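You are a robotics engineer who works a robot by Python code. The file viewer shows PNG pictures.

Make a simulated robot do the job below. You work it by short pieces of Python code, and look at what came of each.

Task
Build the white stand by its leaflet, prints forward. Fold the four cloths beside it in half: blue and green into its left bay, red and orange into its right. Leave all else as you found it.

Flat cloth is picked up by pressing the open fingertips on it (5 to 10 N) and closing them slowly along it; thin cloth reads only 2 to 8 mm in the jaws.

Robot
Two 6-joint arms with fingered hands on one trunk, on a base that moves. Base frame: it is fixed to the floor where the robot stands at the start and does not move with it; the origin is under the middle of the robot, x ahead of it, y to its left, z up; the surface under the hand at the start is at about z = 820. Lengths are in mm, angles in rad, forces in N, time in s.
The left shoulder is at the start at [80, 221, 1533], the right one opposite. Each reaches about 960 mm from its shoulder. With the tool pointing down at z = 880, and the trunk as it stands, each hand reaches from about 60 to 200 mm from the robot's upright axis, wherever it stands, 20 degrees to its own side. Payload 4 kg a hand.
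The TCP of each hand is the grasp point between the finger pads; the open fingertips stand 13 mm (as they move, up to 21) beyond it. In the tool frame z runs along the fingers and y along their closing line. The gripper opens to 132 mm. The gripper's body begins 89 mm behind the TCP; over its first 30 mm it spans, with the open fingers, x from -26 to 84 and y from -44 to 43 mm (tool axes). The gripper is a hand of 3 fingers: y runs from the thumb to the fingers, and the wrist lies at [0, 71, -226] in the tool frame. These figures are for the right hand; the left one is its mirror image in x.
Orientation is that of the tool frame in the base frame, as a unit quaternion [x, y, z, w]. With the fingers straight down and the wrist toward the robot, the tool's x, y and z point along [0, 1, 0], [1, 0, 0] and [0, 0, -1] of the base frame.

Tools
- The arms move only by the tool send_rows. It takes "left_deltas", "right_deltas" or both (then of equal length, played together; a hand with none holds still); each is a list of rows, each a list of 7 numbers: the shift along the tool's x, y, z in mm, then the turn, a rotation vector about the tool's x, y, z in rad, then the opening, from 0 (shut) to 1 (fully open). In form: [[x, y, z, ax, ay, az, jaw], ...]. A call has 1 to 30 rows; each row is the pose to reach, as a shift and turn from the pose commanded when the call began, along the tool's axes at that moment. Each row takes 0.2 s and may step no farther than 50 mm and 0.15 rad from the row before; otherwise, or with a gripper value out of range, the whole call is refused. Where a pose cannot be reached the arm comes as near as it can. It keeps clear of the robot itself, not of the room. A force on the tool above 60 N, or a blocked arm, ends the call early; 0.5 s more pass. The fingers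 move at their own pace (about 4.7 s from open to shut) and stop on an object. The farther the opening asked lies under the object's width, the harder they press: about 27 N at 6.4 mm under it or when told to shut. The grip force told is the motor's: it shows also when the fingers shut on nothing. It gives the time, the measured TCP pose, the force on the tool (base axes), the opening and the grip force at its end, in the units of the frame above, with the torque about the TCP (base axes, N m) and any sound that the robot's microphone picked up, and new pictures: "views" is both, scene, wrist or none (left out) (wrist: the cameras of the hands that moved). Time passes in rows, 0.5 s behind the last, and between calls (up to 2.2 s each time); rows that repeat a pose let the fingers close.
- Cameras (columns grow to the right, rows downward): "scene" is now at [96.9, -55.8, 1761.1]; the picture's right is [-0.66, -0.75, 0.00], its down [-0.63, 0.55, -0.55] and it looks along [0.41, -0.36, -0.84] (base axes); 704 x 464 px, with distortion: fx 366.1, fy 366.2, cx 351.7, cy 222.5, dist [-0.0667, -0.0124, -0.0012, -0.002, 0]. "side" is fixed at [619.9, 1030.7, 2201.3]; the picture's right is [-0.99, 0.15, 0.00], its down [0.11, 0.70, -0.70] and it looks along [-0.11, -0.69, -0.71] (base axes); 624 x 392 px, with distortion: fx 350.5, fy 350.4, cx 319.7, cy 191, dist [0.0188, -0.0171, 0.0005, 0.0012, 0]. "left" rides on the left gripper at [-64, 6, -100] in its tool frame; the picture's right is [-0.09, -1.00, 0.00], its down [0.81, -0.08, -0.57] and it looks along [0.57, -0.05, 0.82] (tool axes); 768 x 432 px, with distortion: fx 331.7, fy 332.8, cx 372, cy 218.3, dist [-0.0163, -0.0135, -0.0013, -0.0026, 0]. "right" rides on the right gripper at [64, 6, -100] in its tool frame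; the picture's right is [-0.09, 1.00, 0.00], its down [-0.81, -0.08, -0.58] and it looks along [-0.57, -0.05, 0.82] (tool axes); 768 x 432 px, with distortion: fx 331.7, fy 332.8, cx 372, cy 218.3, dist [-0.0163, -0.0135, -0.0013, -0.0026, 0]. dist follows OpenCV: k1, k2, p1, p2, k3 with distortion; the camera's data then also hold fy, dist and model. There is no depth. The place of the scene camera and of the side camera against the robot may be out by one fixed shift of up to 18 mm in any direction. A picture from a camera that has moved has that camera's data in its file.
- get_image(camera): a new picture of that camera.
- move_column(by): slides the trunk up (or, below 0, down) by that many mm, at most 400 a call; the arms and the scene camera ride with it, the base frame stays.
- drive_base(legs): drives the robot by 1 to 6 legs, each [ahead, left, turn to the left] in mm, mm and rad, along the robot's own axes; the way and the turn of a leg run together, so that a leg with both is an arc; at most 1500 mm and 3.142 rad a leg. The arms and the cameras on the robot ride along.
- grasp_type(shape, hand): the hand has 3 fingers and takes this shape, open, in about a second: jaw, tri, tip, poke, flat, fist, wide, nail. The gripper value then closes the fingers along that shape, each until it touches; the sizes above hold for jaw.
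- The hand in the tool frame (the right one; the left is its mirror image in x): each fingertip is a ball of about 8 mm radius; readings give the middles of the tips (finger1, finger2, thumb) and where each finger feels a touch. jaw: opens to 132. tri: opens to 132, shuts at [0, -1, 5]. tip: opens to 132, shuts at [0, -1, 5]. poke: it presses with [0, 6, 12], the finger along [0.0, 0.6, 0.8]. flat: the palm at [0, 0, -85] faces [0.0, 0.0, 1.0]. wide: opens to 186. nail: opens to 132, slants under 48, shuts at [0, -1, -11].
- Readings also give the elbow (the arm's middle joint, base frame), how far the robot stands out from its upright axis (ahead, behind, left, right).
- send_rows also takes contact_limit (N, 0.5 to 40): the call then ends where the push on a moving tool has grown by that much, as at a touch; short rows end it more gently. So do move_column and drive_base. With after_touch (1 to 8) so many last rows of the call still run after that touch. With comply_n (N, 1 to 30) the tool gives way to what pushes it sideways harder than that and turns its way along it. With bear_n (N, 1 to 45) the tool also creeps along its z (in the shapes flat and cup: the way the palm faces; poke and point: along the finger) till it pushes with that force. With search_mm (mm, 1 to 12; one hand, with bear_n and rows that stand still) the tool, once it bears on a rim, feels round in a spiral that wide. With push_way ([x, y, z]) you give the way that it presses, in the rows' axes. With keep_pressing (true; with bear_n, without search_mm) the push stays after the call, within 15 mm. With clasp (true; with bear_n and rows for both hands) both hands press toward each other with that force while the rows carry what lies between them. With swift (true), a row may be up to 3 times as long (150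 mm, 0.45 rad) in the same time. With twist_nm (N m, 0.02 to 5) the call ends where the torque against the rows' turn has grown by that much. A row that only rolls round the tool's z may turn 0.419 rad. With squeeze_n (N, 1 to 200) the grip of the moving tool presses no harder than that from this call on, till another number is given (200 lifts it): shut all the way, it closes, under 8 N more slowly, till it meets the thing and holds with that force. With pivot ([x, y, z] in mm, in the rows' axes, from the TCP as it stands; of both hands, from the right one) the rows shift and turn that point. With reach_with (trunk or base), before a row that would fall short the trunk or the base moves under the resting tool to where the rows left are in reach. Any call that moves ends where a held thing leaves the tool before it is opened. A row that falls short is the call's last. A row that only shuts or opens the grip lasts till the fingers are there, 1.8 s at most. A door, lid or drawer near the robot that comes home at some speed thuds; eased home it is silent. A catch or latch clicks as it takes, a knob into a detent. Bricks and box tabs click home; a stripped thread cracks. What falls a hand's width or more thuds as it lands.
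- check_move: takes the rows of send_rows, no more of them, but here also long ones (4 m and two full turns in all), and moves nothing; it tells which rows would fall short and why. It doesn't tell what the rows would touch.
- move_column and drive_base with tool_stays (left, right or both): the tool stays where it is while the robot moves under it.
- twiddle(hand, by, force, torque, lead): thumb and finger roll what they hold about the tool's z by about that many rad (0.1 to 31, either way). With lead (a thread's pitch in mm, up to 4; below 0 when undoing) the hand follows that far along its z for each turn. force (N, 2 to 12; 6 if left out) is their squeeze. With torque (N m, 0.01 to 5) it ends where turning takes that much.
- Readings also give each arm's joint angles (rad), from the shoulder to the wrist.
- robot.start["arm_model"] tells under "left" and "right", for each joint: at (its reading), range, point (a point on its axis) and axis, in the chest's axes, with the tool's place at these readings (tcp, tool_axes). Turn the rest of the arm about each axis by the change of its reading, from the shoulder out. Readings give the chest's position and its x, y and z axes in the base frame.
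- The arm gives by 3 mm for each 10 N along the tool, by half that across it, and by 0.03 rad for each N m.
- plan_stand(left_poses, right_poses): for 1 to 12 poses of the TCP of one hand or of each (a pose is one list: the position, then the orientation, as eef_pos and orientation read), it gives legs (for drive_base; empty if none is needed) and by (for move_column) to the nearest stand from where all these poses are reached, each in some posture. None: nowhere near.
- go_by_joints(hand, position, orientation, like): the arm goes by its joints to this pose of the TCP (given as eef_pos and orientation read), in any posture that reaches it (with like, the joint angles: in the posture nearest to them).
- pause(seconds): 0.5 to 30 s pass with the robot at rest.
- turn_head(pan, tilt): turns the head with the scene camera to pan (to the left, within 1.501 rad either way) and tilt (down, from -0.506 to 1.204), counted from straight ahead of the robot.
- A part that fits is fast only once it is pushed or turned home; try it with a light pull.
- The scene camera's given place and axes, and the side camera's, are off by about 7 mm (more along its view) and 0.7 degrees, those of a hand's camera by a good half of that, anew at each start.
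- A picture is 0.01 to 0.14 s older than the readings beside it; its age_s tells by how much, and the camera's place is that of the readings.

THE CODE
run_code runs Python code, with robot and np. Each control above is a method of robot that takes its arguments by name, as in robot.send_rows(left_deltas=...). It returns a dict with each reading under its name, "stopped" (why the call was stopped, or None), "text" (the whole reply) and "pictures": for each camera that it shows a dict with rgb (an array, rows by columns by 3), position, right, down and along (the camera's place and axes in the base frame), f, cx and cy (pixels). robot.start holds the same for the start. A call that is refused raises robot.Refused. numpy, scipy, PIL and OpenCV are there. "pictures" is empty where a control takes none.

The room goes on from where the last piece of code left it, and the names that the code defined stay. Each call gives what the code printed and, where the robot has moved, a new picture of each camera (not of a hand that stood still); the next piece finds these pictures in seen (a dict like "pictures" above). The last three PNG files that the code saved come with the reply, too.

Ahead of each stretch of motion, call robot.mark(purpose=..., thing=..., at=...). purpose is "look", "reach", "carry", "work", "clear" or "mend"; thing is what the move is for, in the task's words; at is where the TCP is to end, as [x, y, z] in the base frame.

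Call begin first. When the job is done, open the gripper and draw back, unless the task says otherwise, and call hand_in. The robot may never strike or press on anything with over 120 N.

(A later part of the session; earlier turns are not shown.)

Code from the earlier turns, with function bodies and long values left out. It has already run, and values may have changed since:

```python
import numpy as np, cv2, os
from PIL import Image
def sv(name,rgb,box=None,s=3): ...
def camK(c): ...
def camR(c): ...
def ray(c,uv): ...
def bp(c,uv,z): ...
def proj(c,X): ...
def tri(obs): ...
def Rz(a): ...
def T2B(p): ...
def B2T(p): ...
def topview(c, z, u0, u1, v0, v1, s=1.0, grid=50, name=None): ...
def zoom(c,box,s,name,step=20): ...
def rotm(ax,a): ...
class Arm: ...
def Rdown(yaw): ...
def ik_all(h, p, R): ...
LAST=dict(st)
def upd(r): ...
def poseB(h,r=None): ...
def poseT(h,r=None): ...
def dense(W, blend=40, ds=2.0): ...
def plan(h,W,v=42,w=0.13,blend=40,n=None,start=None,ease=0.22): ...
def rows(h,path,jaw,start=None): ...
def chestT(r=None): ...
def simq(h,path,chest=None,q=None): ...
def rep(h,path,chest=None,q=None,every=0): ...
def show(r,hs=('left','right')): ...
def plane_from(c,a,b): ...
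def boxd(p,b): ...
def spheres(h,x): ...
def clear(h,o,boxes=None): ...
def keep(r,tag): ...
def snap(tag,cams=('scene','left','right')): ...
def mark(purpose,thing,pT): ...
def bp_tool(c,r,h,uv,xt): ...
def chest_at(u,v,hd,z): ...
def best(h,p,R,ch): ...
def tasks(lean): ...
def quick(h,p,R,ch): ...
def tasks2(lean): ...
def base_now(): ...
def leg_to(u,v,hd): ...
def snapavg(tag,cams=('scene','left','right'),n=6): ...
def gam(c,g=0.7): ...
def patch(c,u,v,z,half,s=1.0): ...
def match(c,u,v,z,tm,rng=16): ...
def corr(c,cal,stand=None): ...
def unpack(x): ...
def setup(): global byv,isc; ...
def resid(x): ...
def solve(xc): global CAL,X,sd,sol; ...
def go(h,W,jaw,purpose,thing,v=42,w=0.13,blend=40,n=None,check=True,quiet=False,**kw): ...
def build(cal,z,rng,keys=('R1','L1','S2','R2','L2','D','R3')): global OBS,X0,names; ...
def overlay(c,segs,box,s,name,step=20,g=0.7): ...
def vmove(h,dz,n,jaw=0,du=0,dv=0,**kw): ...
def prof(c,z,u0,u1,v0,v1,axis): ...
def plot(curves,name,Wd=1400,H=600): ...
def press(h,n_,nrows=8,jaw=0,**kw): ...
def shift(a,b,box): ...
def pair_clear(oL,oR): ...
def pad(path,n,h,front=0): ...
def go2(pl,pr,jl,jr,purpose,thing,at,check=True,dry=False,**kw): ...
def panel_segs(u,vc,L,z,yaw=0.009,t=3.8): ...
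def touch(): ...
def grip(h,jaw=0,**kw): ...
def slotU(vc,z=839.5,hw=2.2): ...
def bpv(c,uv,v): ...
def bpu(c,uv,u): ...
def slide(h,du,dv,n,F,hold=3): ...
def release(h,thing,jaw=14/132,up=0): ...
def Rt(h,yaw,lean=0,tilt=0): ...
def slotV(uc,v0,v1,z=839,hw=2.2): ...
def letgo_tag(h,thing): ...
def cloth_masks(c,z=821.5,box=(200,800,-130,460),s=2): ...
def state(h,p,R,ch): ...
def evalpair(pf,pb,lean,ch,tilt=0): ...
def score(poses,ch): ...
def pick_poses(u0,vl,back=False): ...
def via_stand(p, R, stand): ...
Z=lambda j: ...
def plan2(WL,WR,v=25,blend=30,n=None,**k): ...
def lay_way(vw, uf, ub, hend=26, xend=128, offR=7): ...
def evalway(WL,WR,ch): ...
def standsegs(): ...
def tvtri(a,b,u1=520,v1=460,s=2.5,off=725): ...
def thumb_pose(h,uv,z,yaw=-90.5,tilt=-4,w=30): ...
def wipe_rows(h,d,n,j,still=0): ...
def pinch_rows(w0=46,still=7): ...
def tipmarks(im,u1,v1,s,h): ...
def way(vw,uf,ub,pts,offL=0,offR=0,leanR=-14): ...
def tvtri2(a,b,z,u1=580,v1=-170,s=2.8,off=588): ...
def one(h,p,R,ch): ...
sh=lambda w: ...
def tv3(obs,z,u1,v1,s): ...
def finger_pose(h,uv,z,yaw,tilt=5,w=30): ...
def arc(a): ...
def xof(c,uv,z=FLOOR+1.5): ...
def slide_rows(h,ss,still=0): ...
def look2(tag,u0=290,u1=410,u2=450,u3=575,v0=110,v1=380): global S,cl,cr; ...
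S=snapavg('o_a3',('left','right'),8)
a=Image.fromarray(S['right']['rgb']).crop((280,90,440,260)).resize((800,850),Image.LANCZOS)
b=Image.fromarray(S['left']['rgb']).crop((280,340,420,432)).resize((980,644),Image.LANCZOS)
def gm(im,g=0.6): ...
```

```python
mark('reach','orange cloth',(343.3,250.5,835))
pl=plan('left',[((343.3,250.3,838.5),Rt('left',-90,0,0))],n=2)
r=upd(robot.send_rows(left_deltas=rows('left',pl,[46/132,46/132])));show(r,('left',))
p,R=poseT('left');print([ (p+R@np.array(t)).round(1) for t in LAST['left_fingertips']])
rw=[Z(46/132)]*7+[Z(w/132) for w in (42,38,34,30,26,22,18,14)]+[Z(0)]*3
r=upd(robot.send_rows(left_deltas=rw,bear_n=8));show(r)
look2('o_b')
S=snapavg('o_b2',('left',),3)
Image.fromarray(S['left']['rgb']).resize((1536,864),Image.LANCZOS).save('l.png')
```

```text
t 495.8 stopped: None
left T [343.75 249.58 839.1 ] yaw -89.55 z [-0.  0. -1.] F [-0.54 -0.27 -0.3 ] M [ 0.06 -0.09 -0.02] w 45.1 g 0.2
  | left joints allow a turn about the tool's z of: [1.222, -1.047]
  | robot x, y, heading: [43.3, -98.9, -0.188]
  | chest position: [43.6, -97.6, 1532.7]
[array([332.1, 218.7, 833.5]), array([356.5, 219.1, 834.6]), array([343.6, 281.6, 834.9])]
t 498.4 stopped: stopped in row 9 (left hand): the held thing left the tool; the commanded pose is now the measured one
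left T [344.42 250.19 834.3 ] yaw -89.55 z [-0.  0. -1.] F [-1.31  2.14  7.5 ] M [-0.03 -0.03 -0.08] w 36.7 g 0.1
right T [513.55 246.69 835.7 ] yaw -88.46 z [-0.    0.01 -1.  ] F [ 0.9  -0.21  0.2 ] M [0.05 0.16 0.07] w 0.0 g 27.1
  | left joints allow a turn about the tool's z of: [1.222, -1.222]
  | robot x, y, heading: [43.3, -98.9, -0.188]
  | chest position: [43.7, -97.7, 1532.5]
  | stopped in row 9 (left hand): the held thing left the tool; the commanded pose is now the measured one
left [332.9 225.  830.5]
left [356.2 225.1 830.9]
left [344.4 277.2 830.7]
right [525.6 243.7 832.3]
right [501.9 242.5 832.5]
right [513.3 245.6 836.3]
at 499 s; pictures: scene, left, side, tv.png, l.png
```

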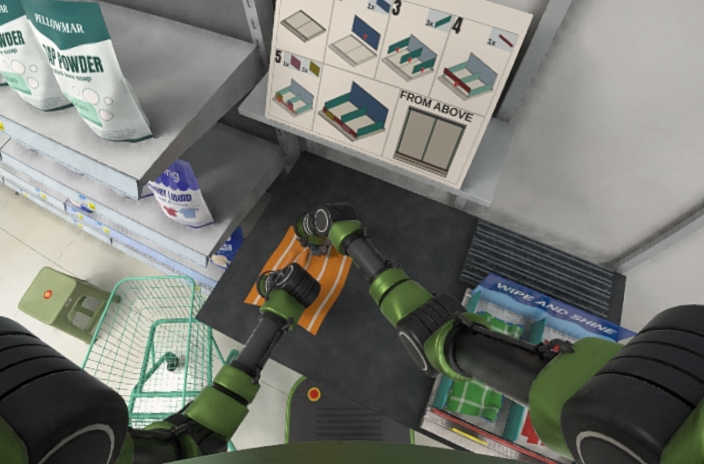

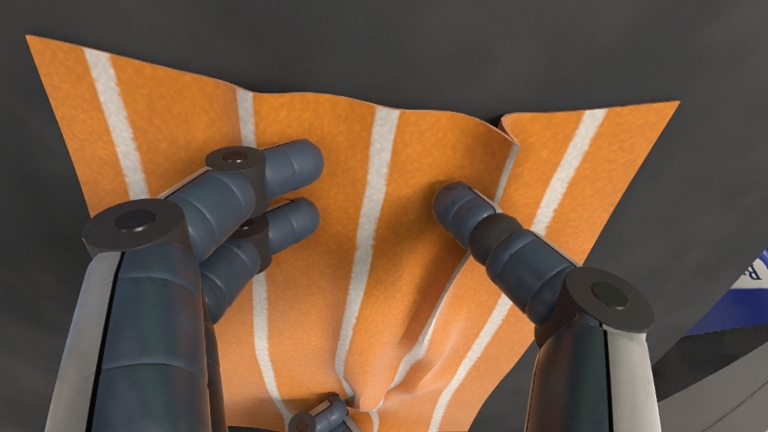

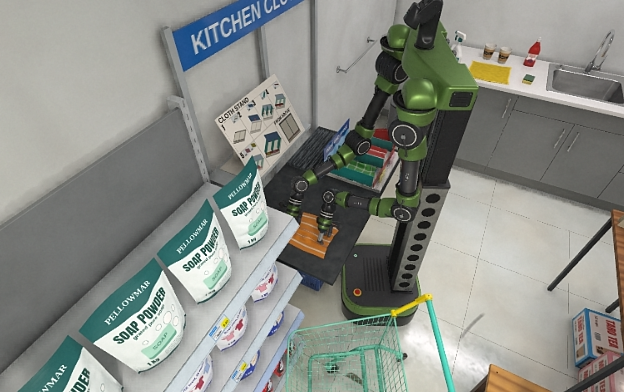

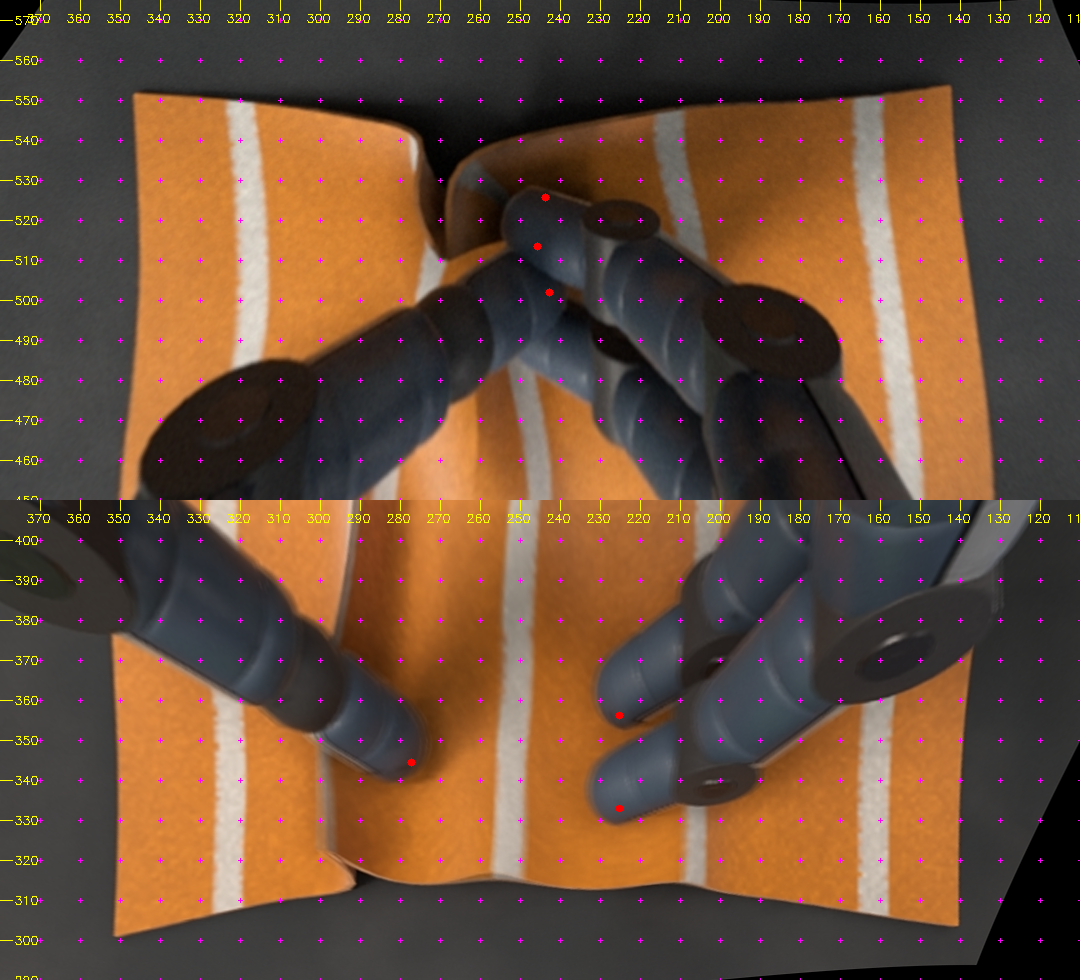

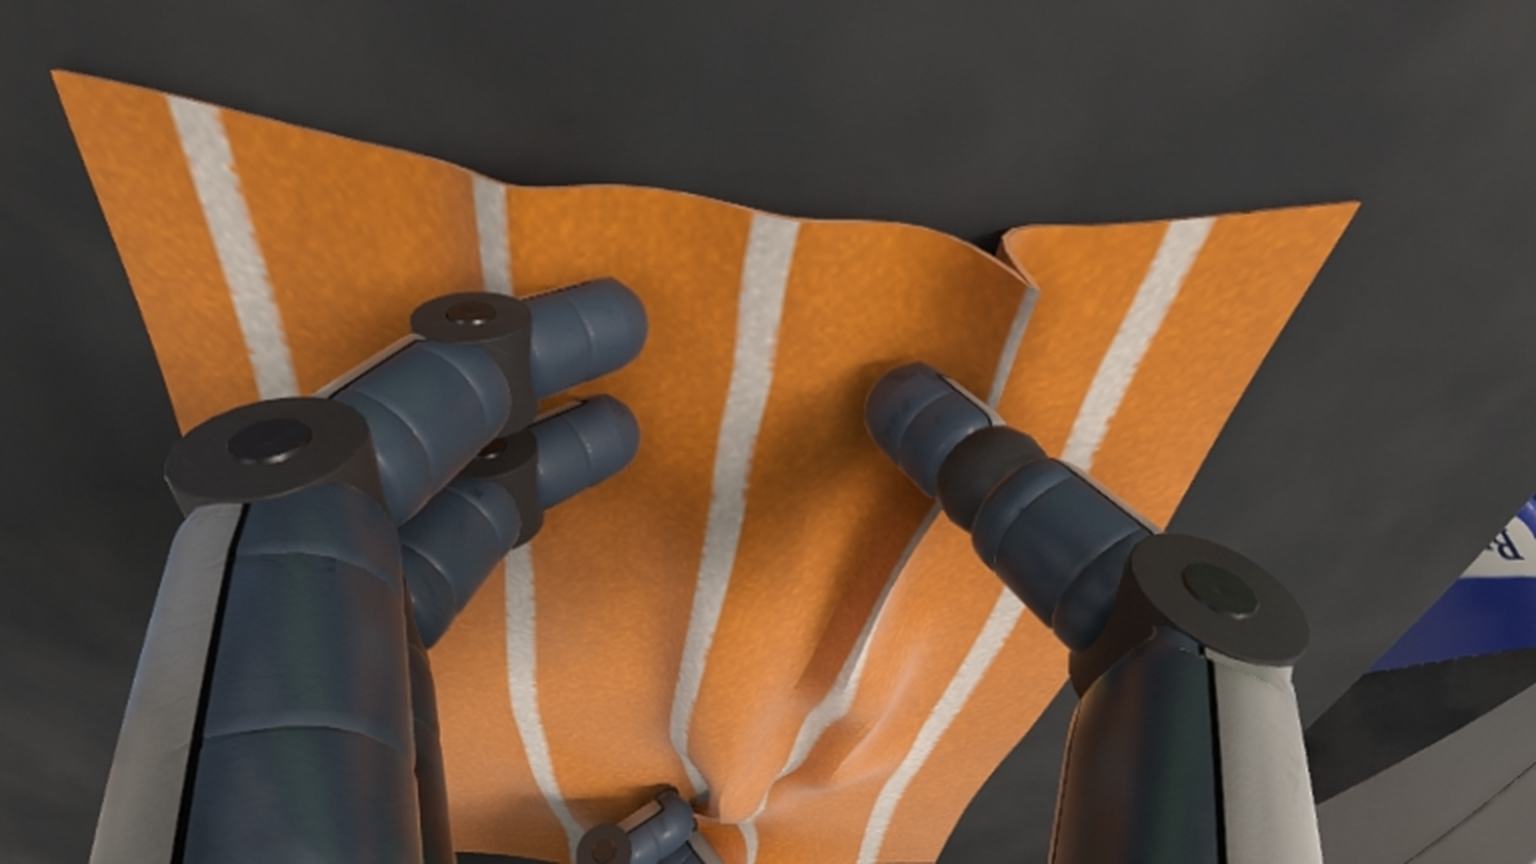

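```python
mark('reach','orange cloth',(344,250,834))
a=np.radians(-1.2)
rw=[[0,0,0,a,0,0,w/132] for w in (34,30,26,22,18,14)]+[[0,0,0,a,0,0,0]]*3
r=upd(robot.send_rows(left_deltas=rw,bear_n=8));show(r)
look2('o_c')
S=snapavg('o_c2',('left',),3)
Image.fromarray(S['left']['rgb']).resize((1536,864),Image.LANCZOS).save('l.png')
```

```text
t 529.6 stopped: None
left T [344.51 249.39 835.  ] yaw -89.55 z [-0.   -0.01 -1.  ] F [ 0.08 -1.3   7.1 ] M [ 0.17 -0.04 -0.03] w 39.2 g 0.2
right T [514.06 246.32 835.5 ] yaw -88.46 z [-0.    0.01 -1.  ] F [-0.01  0.36  0.6 ] M [-0.06  0.02  0.  ] w 0.0 g 27.2
  | left joints allow a turn about the tool's z of: [1.222, -1.222]
  | robot x, y, heading: [43.3, -98.9, -0.188]
  | chest position: [43.8, -98.1, 1532.6]
left [333.2 222.1 830. ]
left [357.1 223.  830.8]
left [345.3 278.2 830.9]
right [526.1 244.6 832.4]
right [502.5 242.1 832.3]
right [513.8 245.2 836.1]
at 530 s; pictures: scene, side, tv.png, l.png
```

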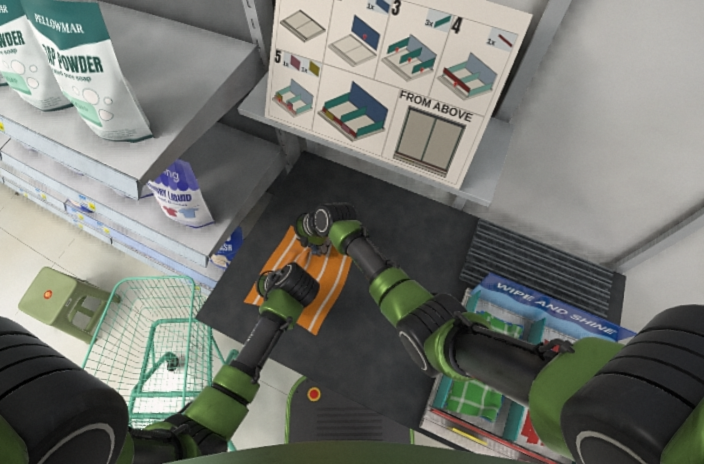

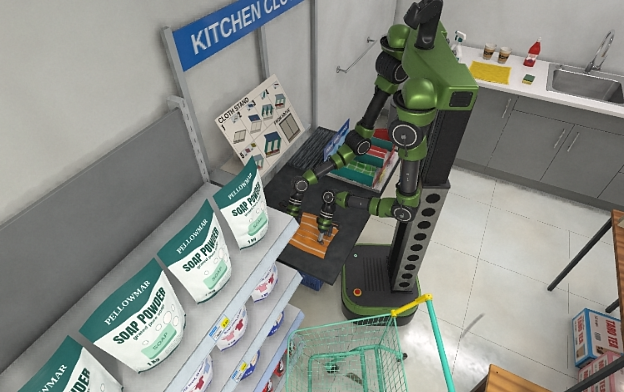

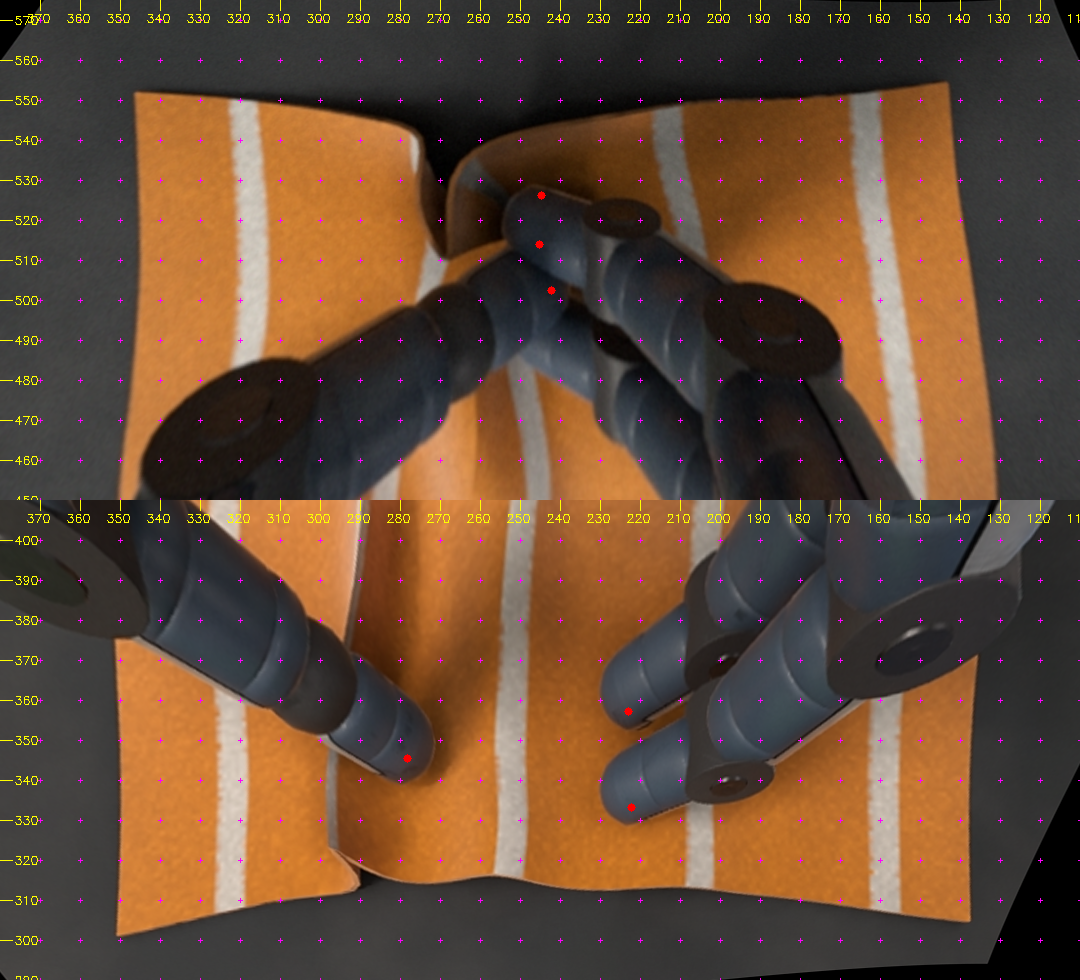

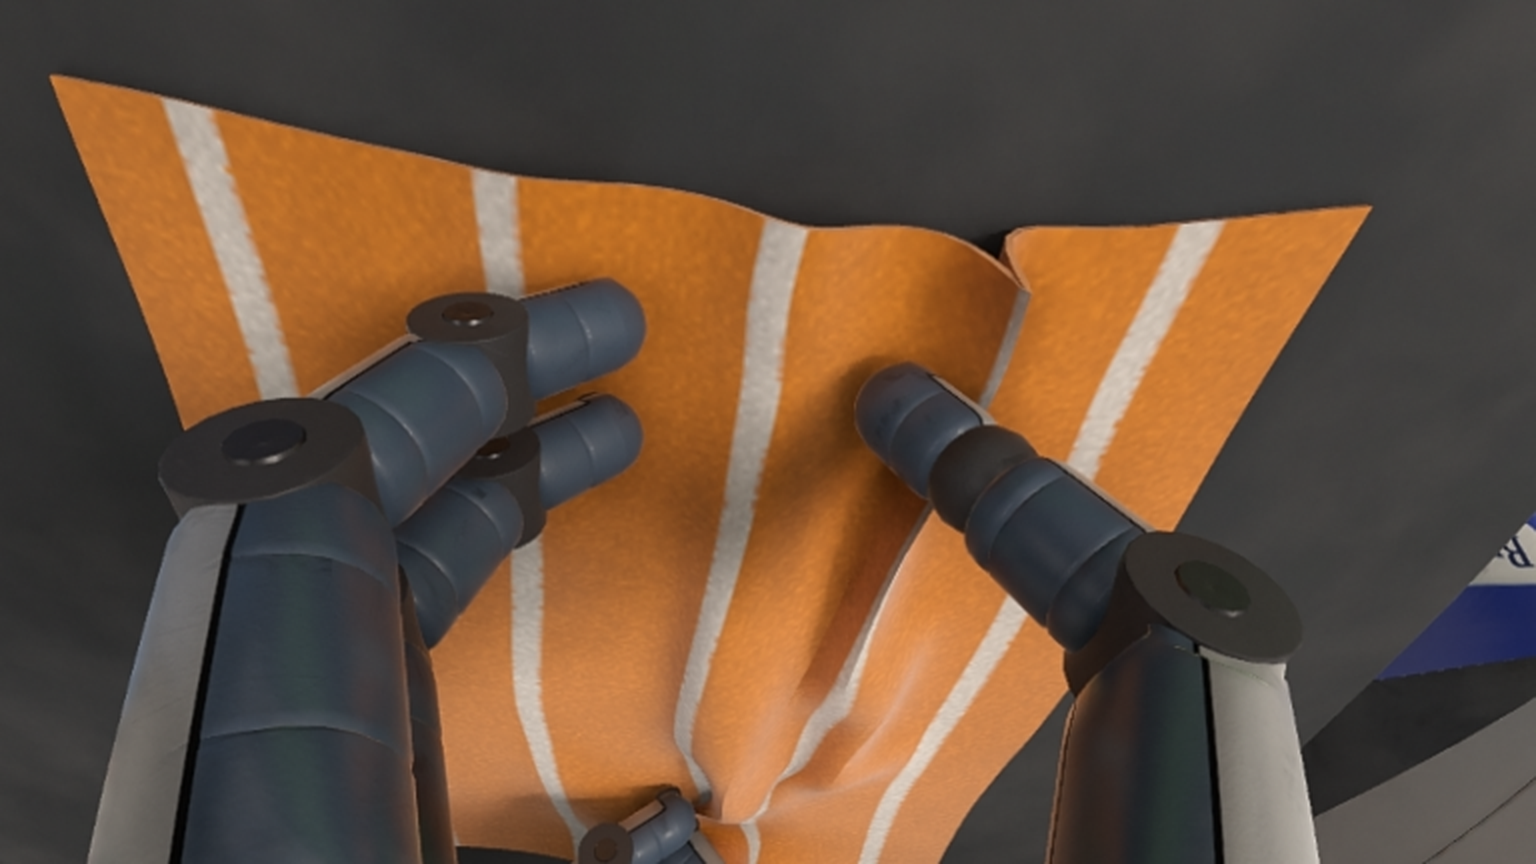

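```python
pL,RL=poseT('left');pR,RR=poseT('right')
mark('mend','orange cloth',pL+[0,0,14])
rl=[[0,0,-d,0,0,0,40/132] for d in (6,12,17)]
rr=[[0,0,-d,0,0,0,0] for d in (5,10,15)]
r=upd(robot.send_rows(left_deltas=rl,right_deltas=rr));show(r)
look2('o_d')
S=snapavg('o_d2',('left','right'),3)
Image.fromarray(S['left']['rgb']).resize((1536,864),Image.LANCZOS).save('l.png')
Image.fromarray(S['right']['rgb']).resize((1536,864),Image.LANCZOS).save('r.png')
```

```text
t 530.7 stopped: None
left T [343.91 249.7  848.6 ] yaw -89.55 z [-0.   -0.02 -1.  ] F [-0.37  0.35 -0.3 ] M [-0.02 -0.05 -0.02] w 40.8 g 0.0
right T [513.96 246.12 850.1 ] yaw -88.46 z [-0.    0.01 -1.  ] F [ 0.26  0.32 -0.3 ] M [-0.04  0.08  0.01] w 0.0 g 26.8
  | left joints allow a turn about the tool's z of: [1.222, -1.047]
  | right joints allow a turn about the tool's z of: [0.349, -1.396]
  | robot x, y, heading: [43.3, -98.9, -0.188]
  | chest position: [44.4, -97.7, 1532.6]
left [332.1 222.3 843.2]
left [356.1 222.2 843.8]
left [343.7 278.6 844.1]
right [526.  244.4 847. ]
right [501.4 242.8 846.9]
right [513.7 245.  850.7]
at 531 s; pictures: scene, right, left, side, tv.png, l.png, r.png
```

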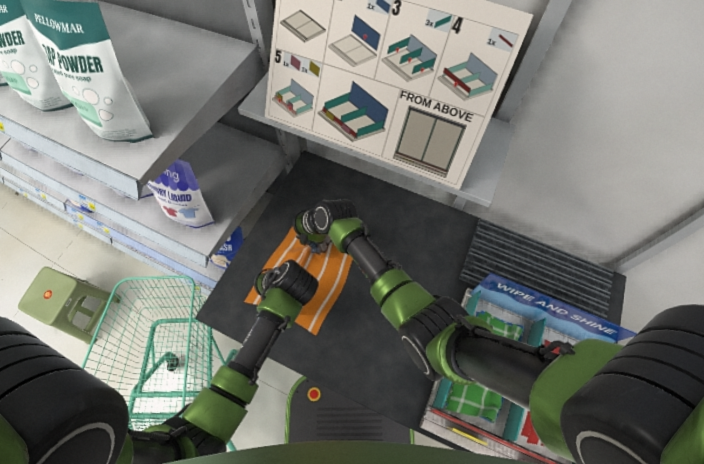

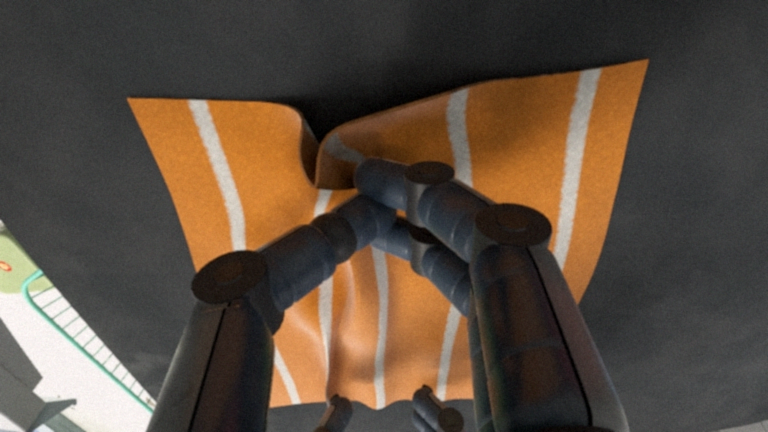

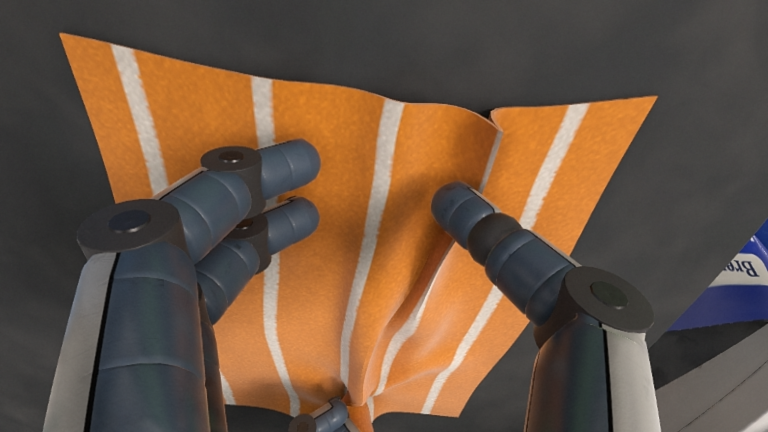

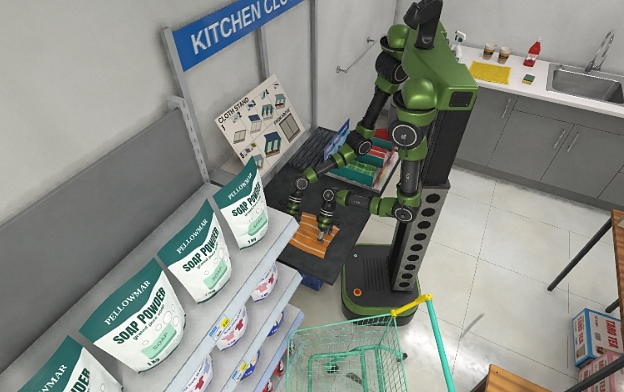

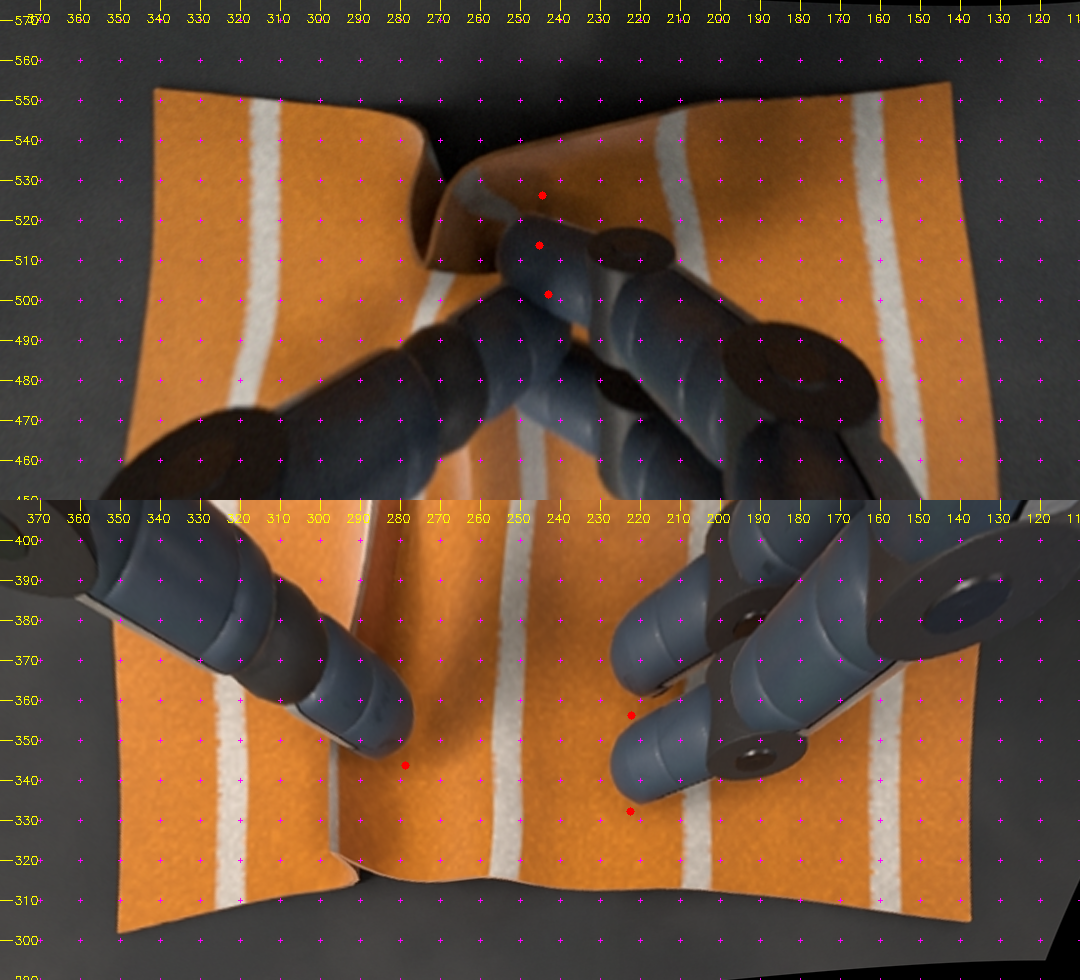

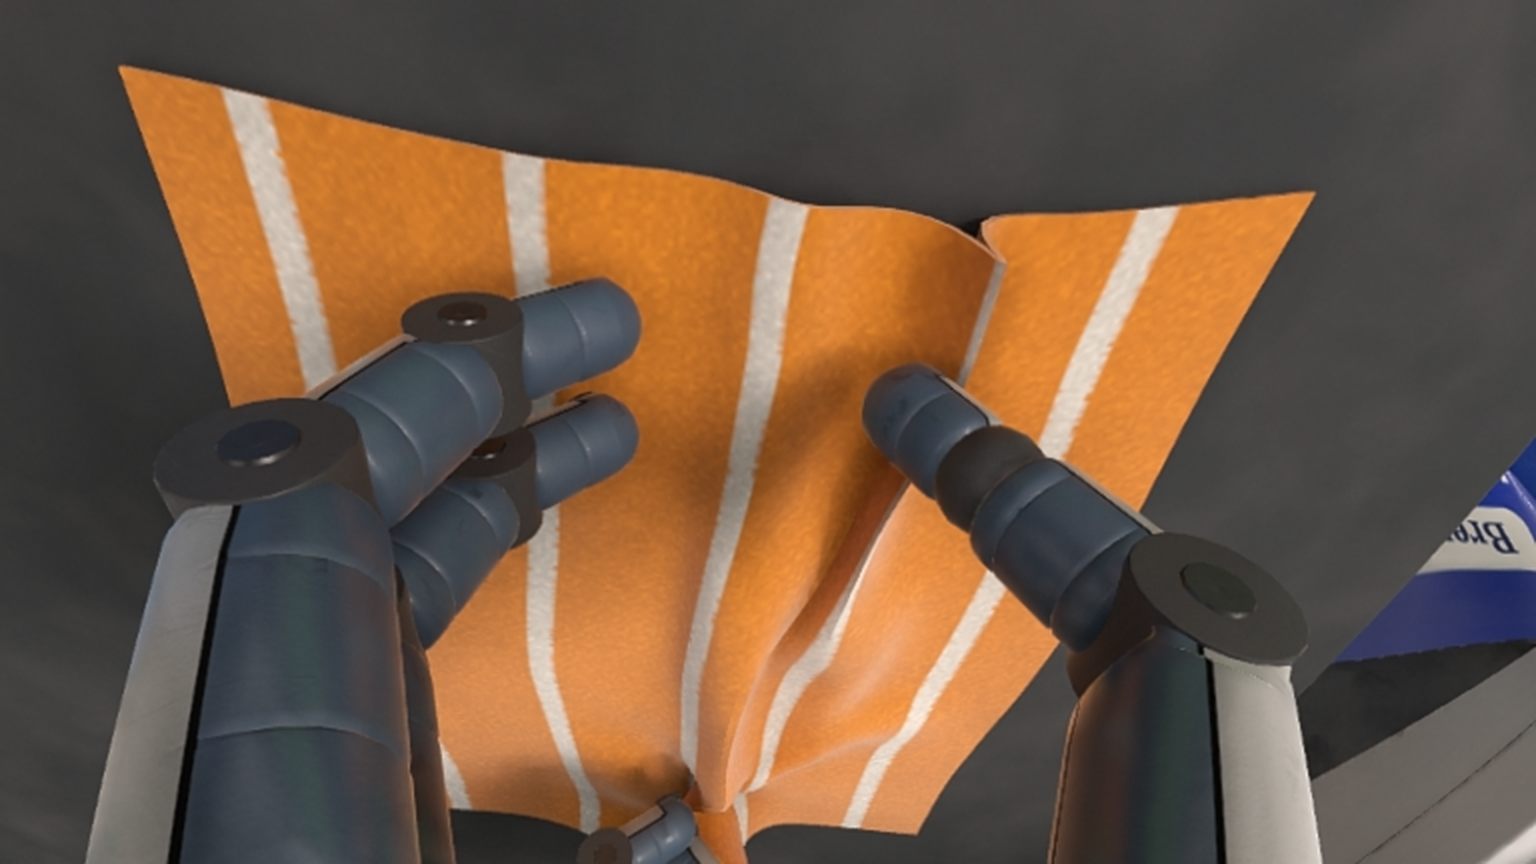

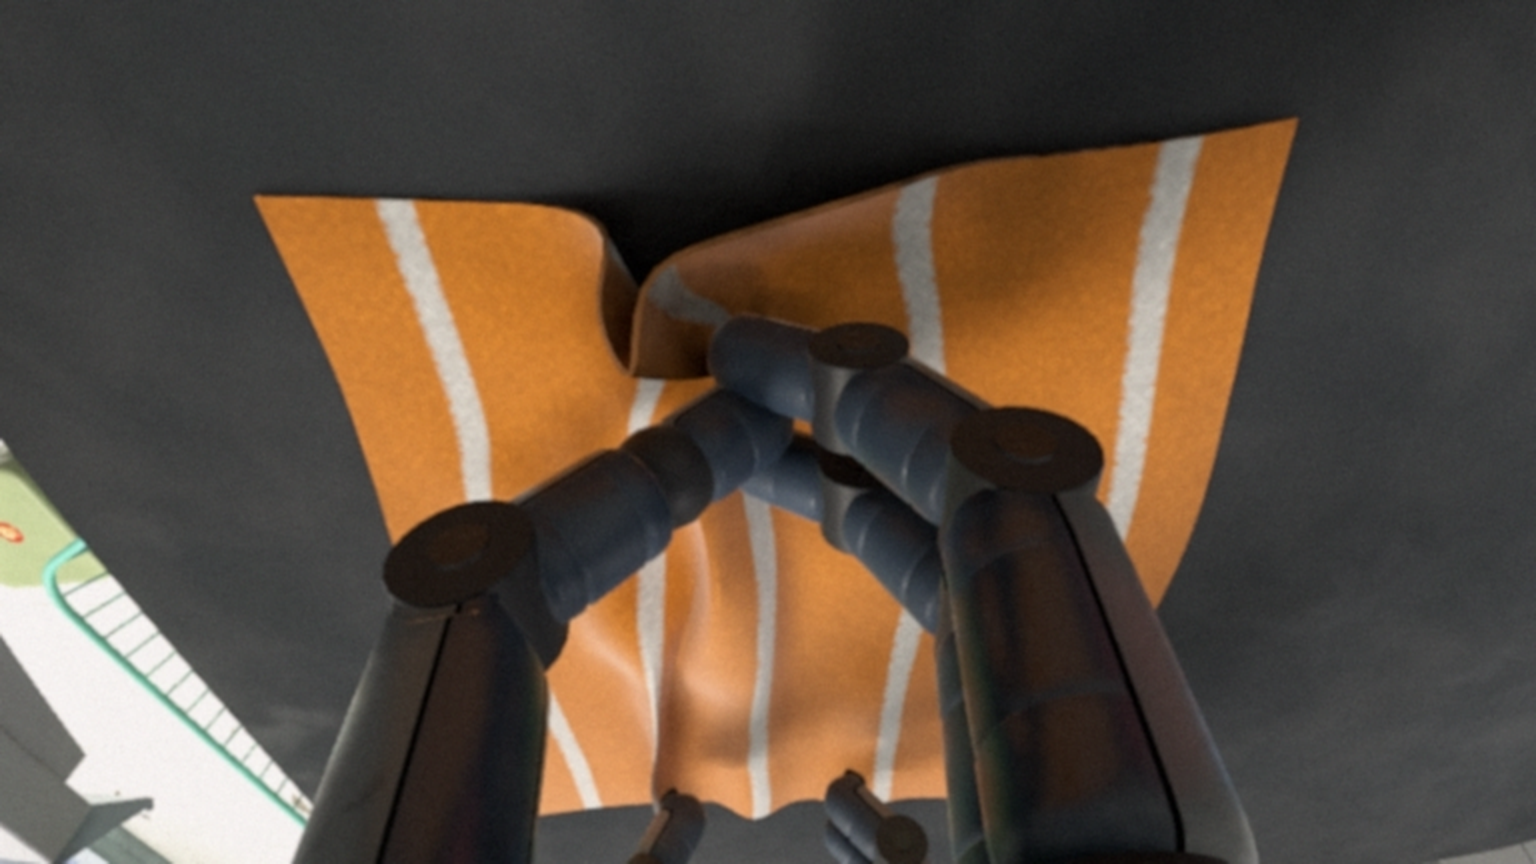

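```python
WL=[((345,262,858),Rt('left',-90,0,0)),((348,291,858),Rt('left',-90,0,-1)),((348,291,838.5),Rt('left',-90,0,-1))]
WR=[((514,252,848),Rt('right',-89.5,0,0)),((514,257,838.5),Rt('right',-90,0,0))]
pl,pr=plan2(WL,WR,v=14,blend=10)
print(len(pl))
r=go2(pl,pr,24/132,0,'mend','orange cloth',(348,291,838.5))
look2('o_e')
```

```text
6
left 6 rows; err 0.0000 min margins [1.45 0.89 0.85 2.16 0.55 1.38] max dq 0.053098761669932715 end q [-0.28 -0.23  1.64 -0.69 -1.34 -1.59]
right 6 rows; err 0.0000 min margins [1.3  1.45 0.92 2.33 1.19 0.7 ] max dq 0.02275600767924202 end q [-0.57  0.34  0.96  0.53 -0.75  2.29]
left clearance {'goods': (145, 4, 18)}
right clearance {'leafshelf': (72, 0, 12), 'leaf1': (118, 0, 12)}
between arms 58
t 532.4 stopped: None
left T [347.93 290.8  839.2 ] yaw -90.02 z [ 0.   -0.02 -1.  ] F [-0.44 -0.07  0.2 ] M [ 0.   -0.09 -0.02] w 23.8 g 0.1
right T [514.44 259.08 840.5 ] yaw -90.13 z [ 0.  0. -1.] F [0.96 0.21 3.4 ] M [0.  0.1 0. ] w 0.0 g 26.8
  | left joints allow a turn about the tool's z of: [1.047, -1.222]
  | right joints allow a turn about the tool's z of: [0.349, -1.047]
  | robot x, y, heading: [43.3, -98.9, -0.188]
  | chest position: [44.6, -97.6, 1532.7]
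left [335.8 270.8 834.9]
left [360.6 270.1 834.1]
left [347.4 311.3 834.6]
right [526.4 257.  837.4]
right [501.8 256.1 837.3]
right [514.1 258.  841.1]
at 532 s; pictures: scene, right, left, side, tv.png
```

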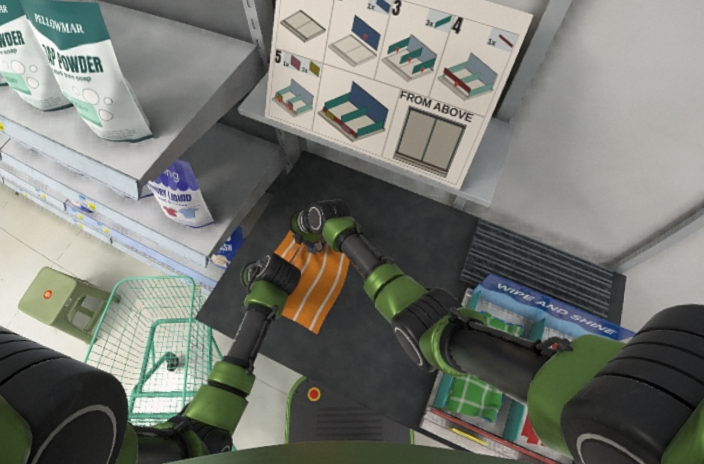

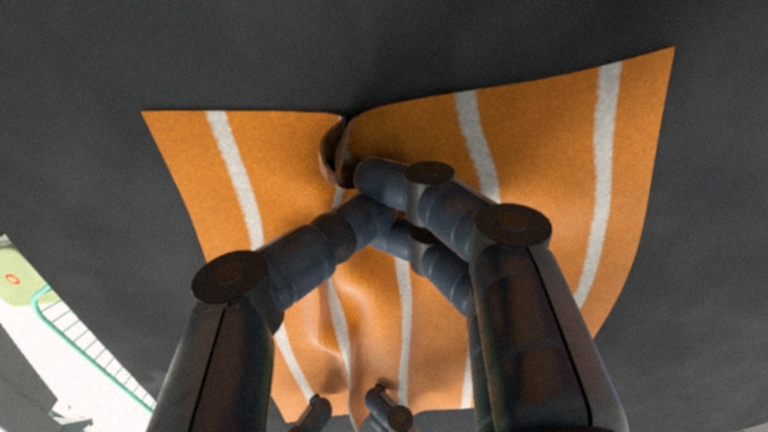

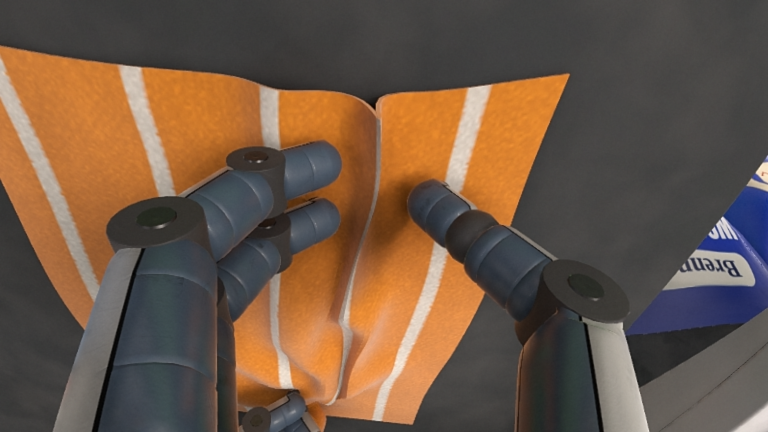

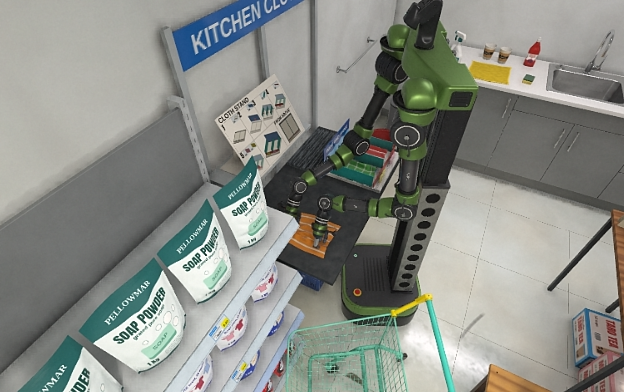

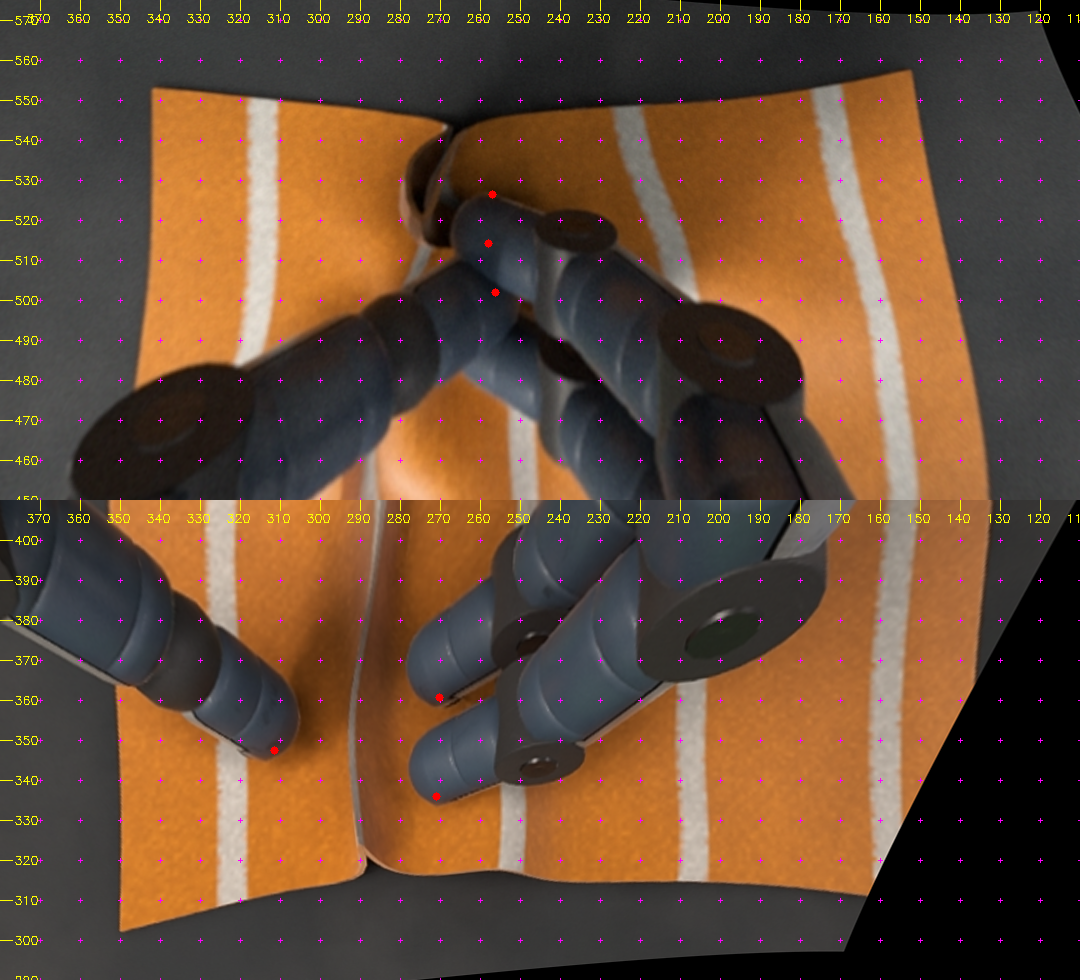

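```python
mark('mend','orange cloth',(348,291,835))
wl=[24]*4+[29,34,39,44,49,54,59,59]
wr=[0,0,14,18,22,27,32,37,42,47,52,56]
r=upd(robot.send_rows(left_deltas=[Z(w/132) for w in wl],right_deltas=[Z(w/132) for w in wr],bear_n=6));show(r)
look2('o_f')
```

```text
t 539.4 stopped: None
left T [348.55 290.63 834.3 ] yaw -89.91 z [ 0.   -0.02 -1.  ] F [-0.92  0.07  5.5 ] M [ 0.12 -0.04  0.  ] w 46.4 g 0.8
right T [513.5  257.65 838.9 ] yaw -90.02 z [ 0.  0. -1.] F [ 0.23  0.54 -0.6 ] M [-0.07  0.05  0.  ] w 55.4 g 0.1
  | left joints allow a turn about the tool's z of: [1.047, -1.222]
  | right joints allow a turn about the tool's z of: [0.349, -1.047]
  | robot x, y, heading: [43.3, -98.9, -0.188]
  | chest position: [44.2, -97.8, 1532.7]
left [336.1 257.8 829.6]
left [360.4 260.3 830.4]
left [348.8 320.4 831.3]
right [525.7 222.8 834.3]
right [501.7 222.8 833.6]
right [513.5 295.3 834.4]
at 539 s; pictures: scene, right, left, side, tv.png
```

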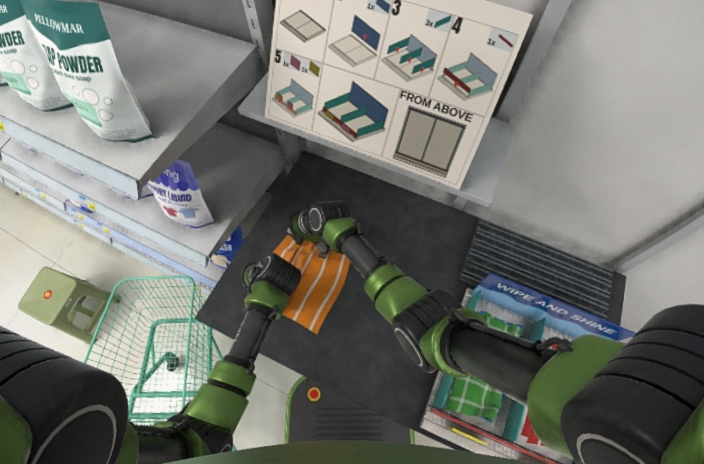

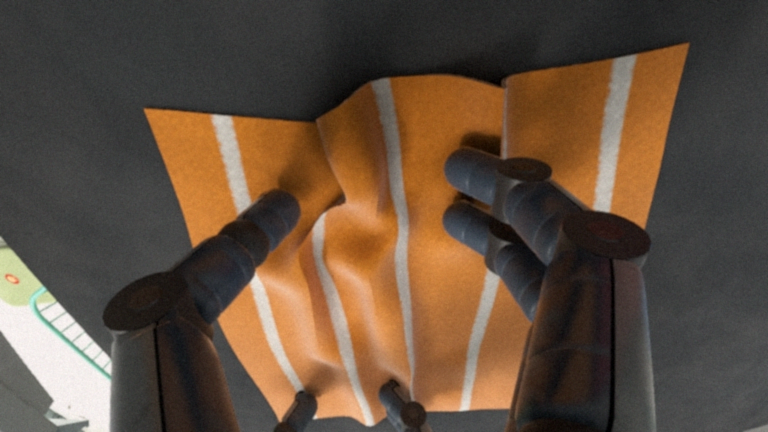

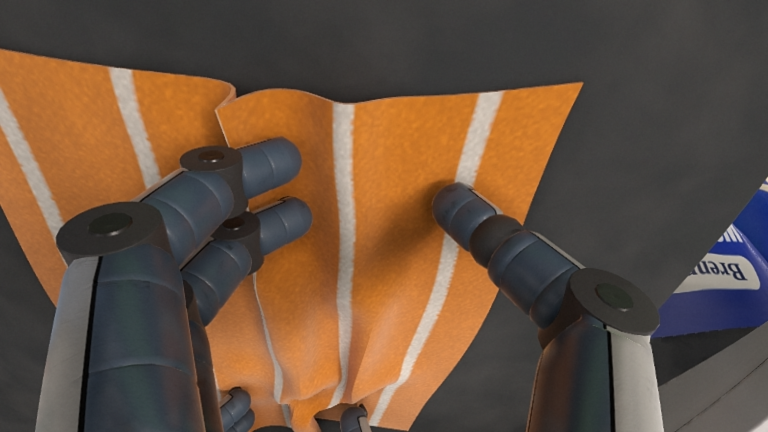

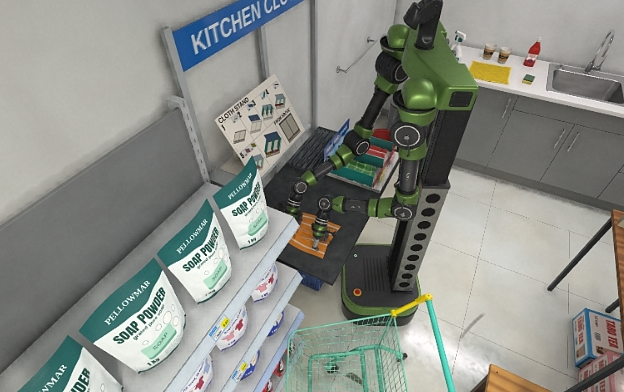

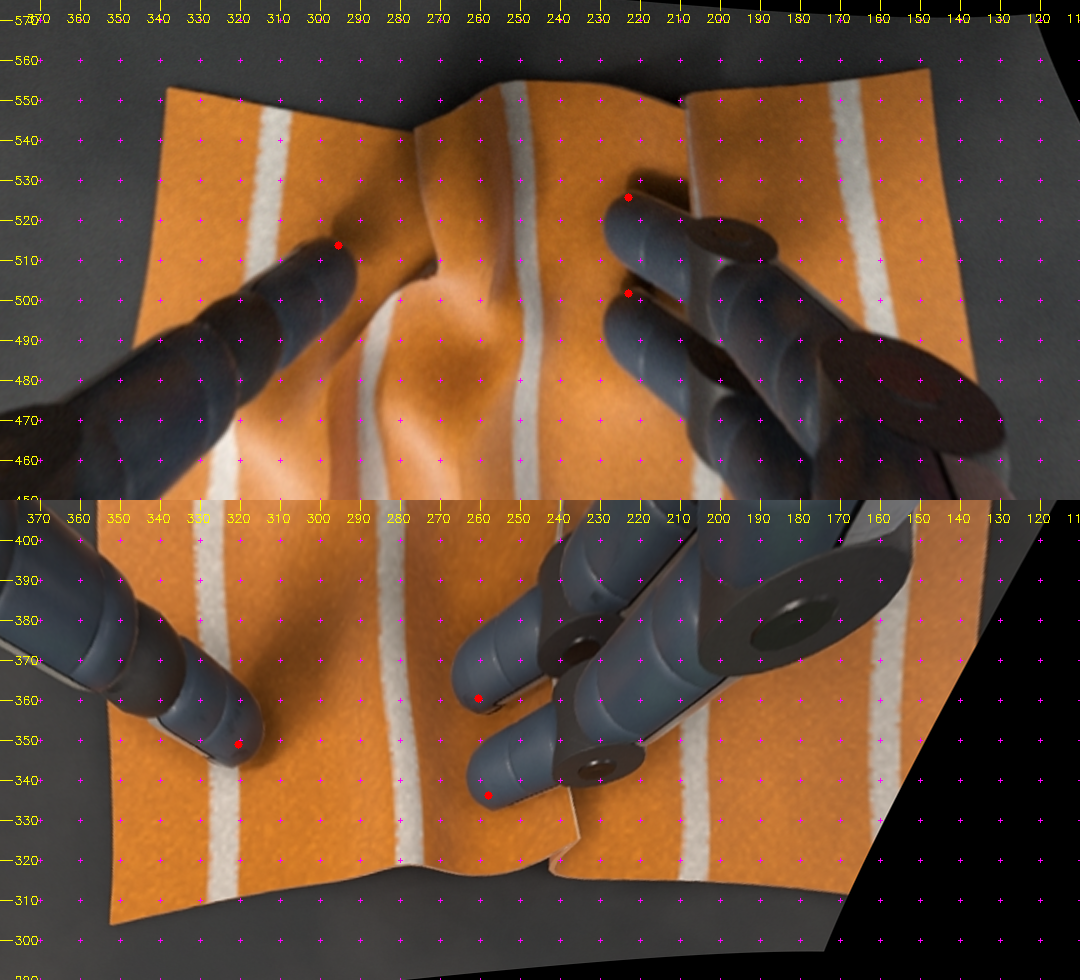

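```python
mark('mend','orange cloth',(513.5,270,834))
p,R=poseT('right')
a=np.radians(-1.0)
rw=[[0,0,0,a,0,0,56/132]]*5
for i in range(1,8):
    d=R.T@np.array([0,13*i/7,0]);rw.append([*map(float,d),a,0,0,(56+36*i/7)/132])
rw.append(rw[-1])
r=upd(robot.send_rows(right_deltas=rw,bear_n=6));show(r)
look2('o_g')
```

```text
t 542.7 stopped: None
left T [348.55 290.63 834.5 ] yaw -90.02 z [-0.   -0.02 -1.  ] F [-0.36 -0.01  5.7 ] M [ 0.1  -0.03  0.  ] w 45.1 g 0.7
right T [514.52 272.24 834.7 ] yaw -90.13 z [ 0.   -0.01 -1.  ] F [0.26 1.18 5.7 ] M [ 0.13 -0.01  0.03] w 80.7 g 3.3
  | right joints allow a turn about the tool's z of: [0.349, -0.873]
  | robot x, y, heading: [43.3, -98.9, -0.188]
  | chest position: [43.6, -97.4, 1532.7]
left [336.5 259.4 830.1]
left [360.3 260.3 830.5]
left [349.2 319.6 830.5]
right [526.1 222.5 829.8]
right [501.8 222.2 829.1]
right [513.9 320.1 830. ]
at 543 s; pictures: scene, right, side, tv.png
```

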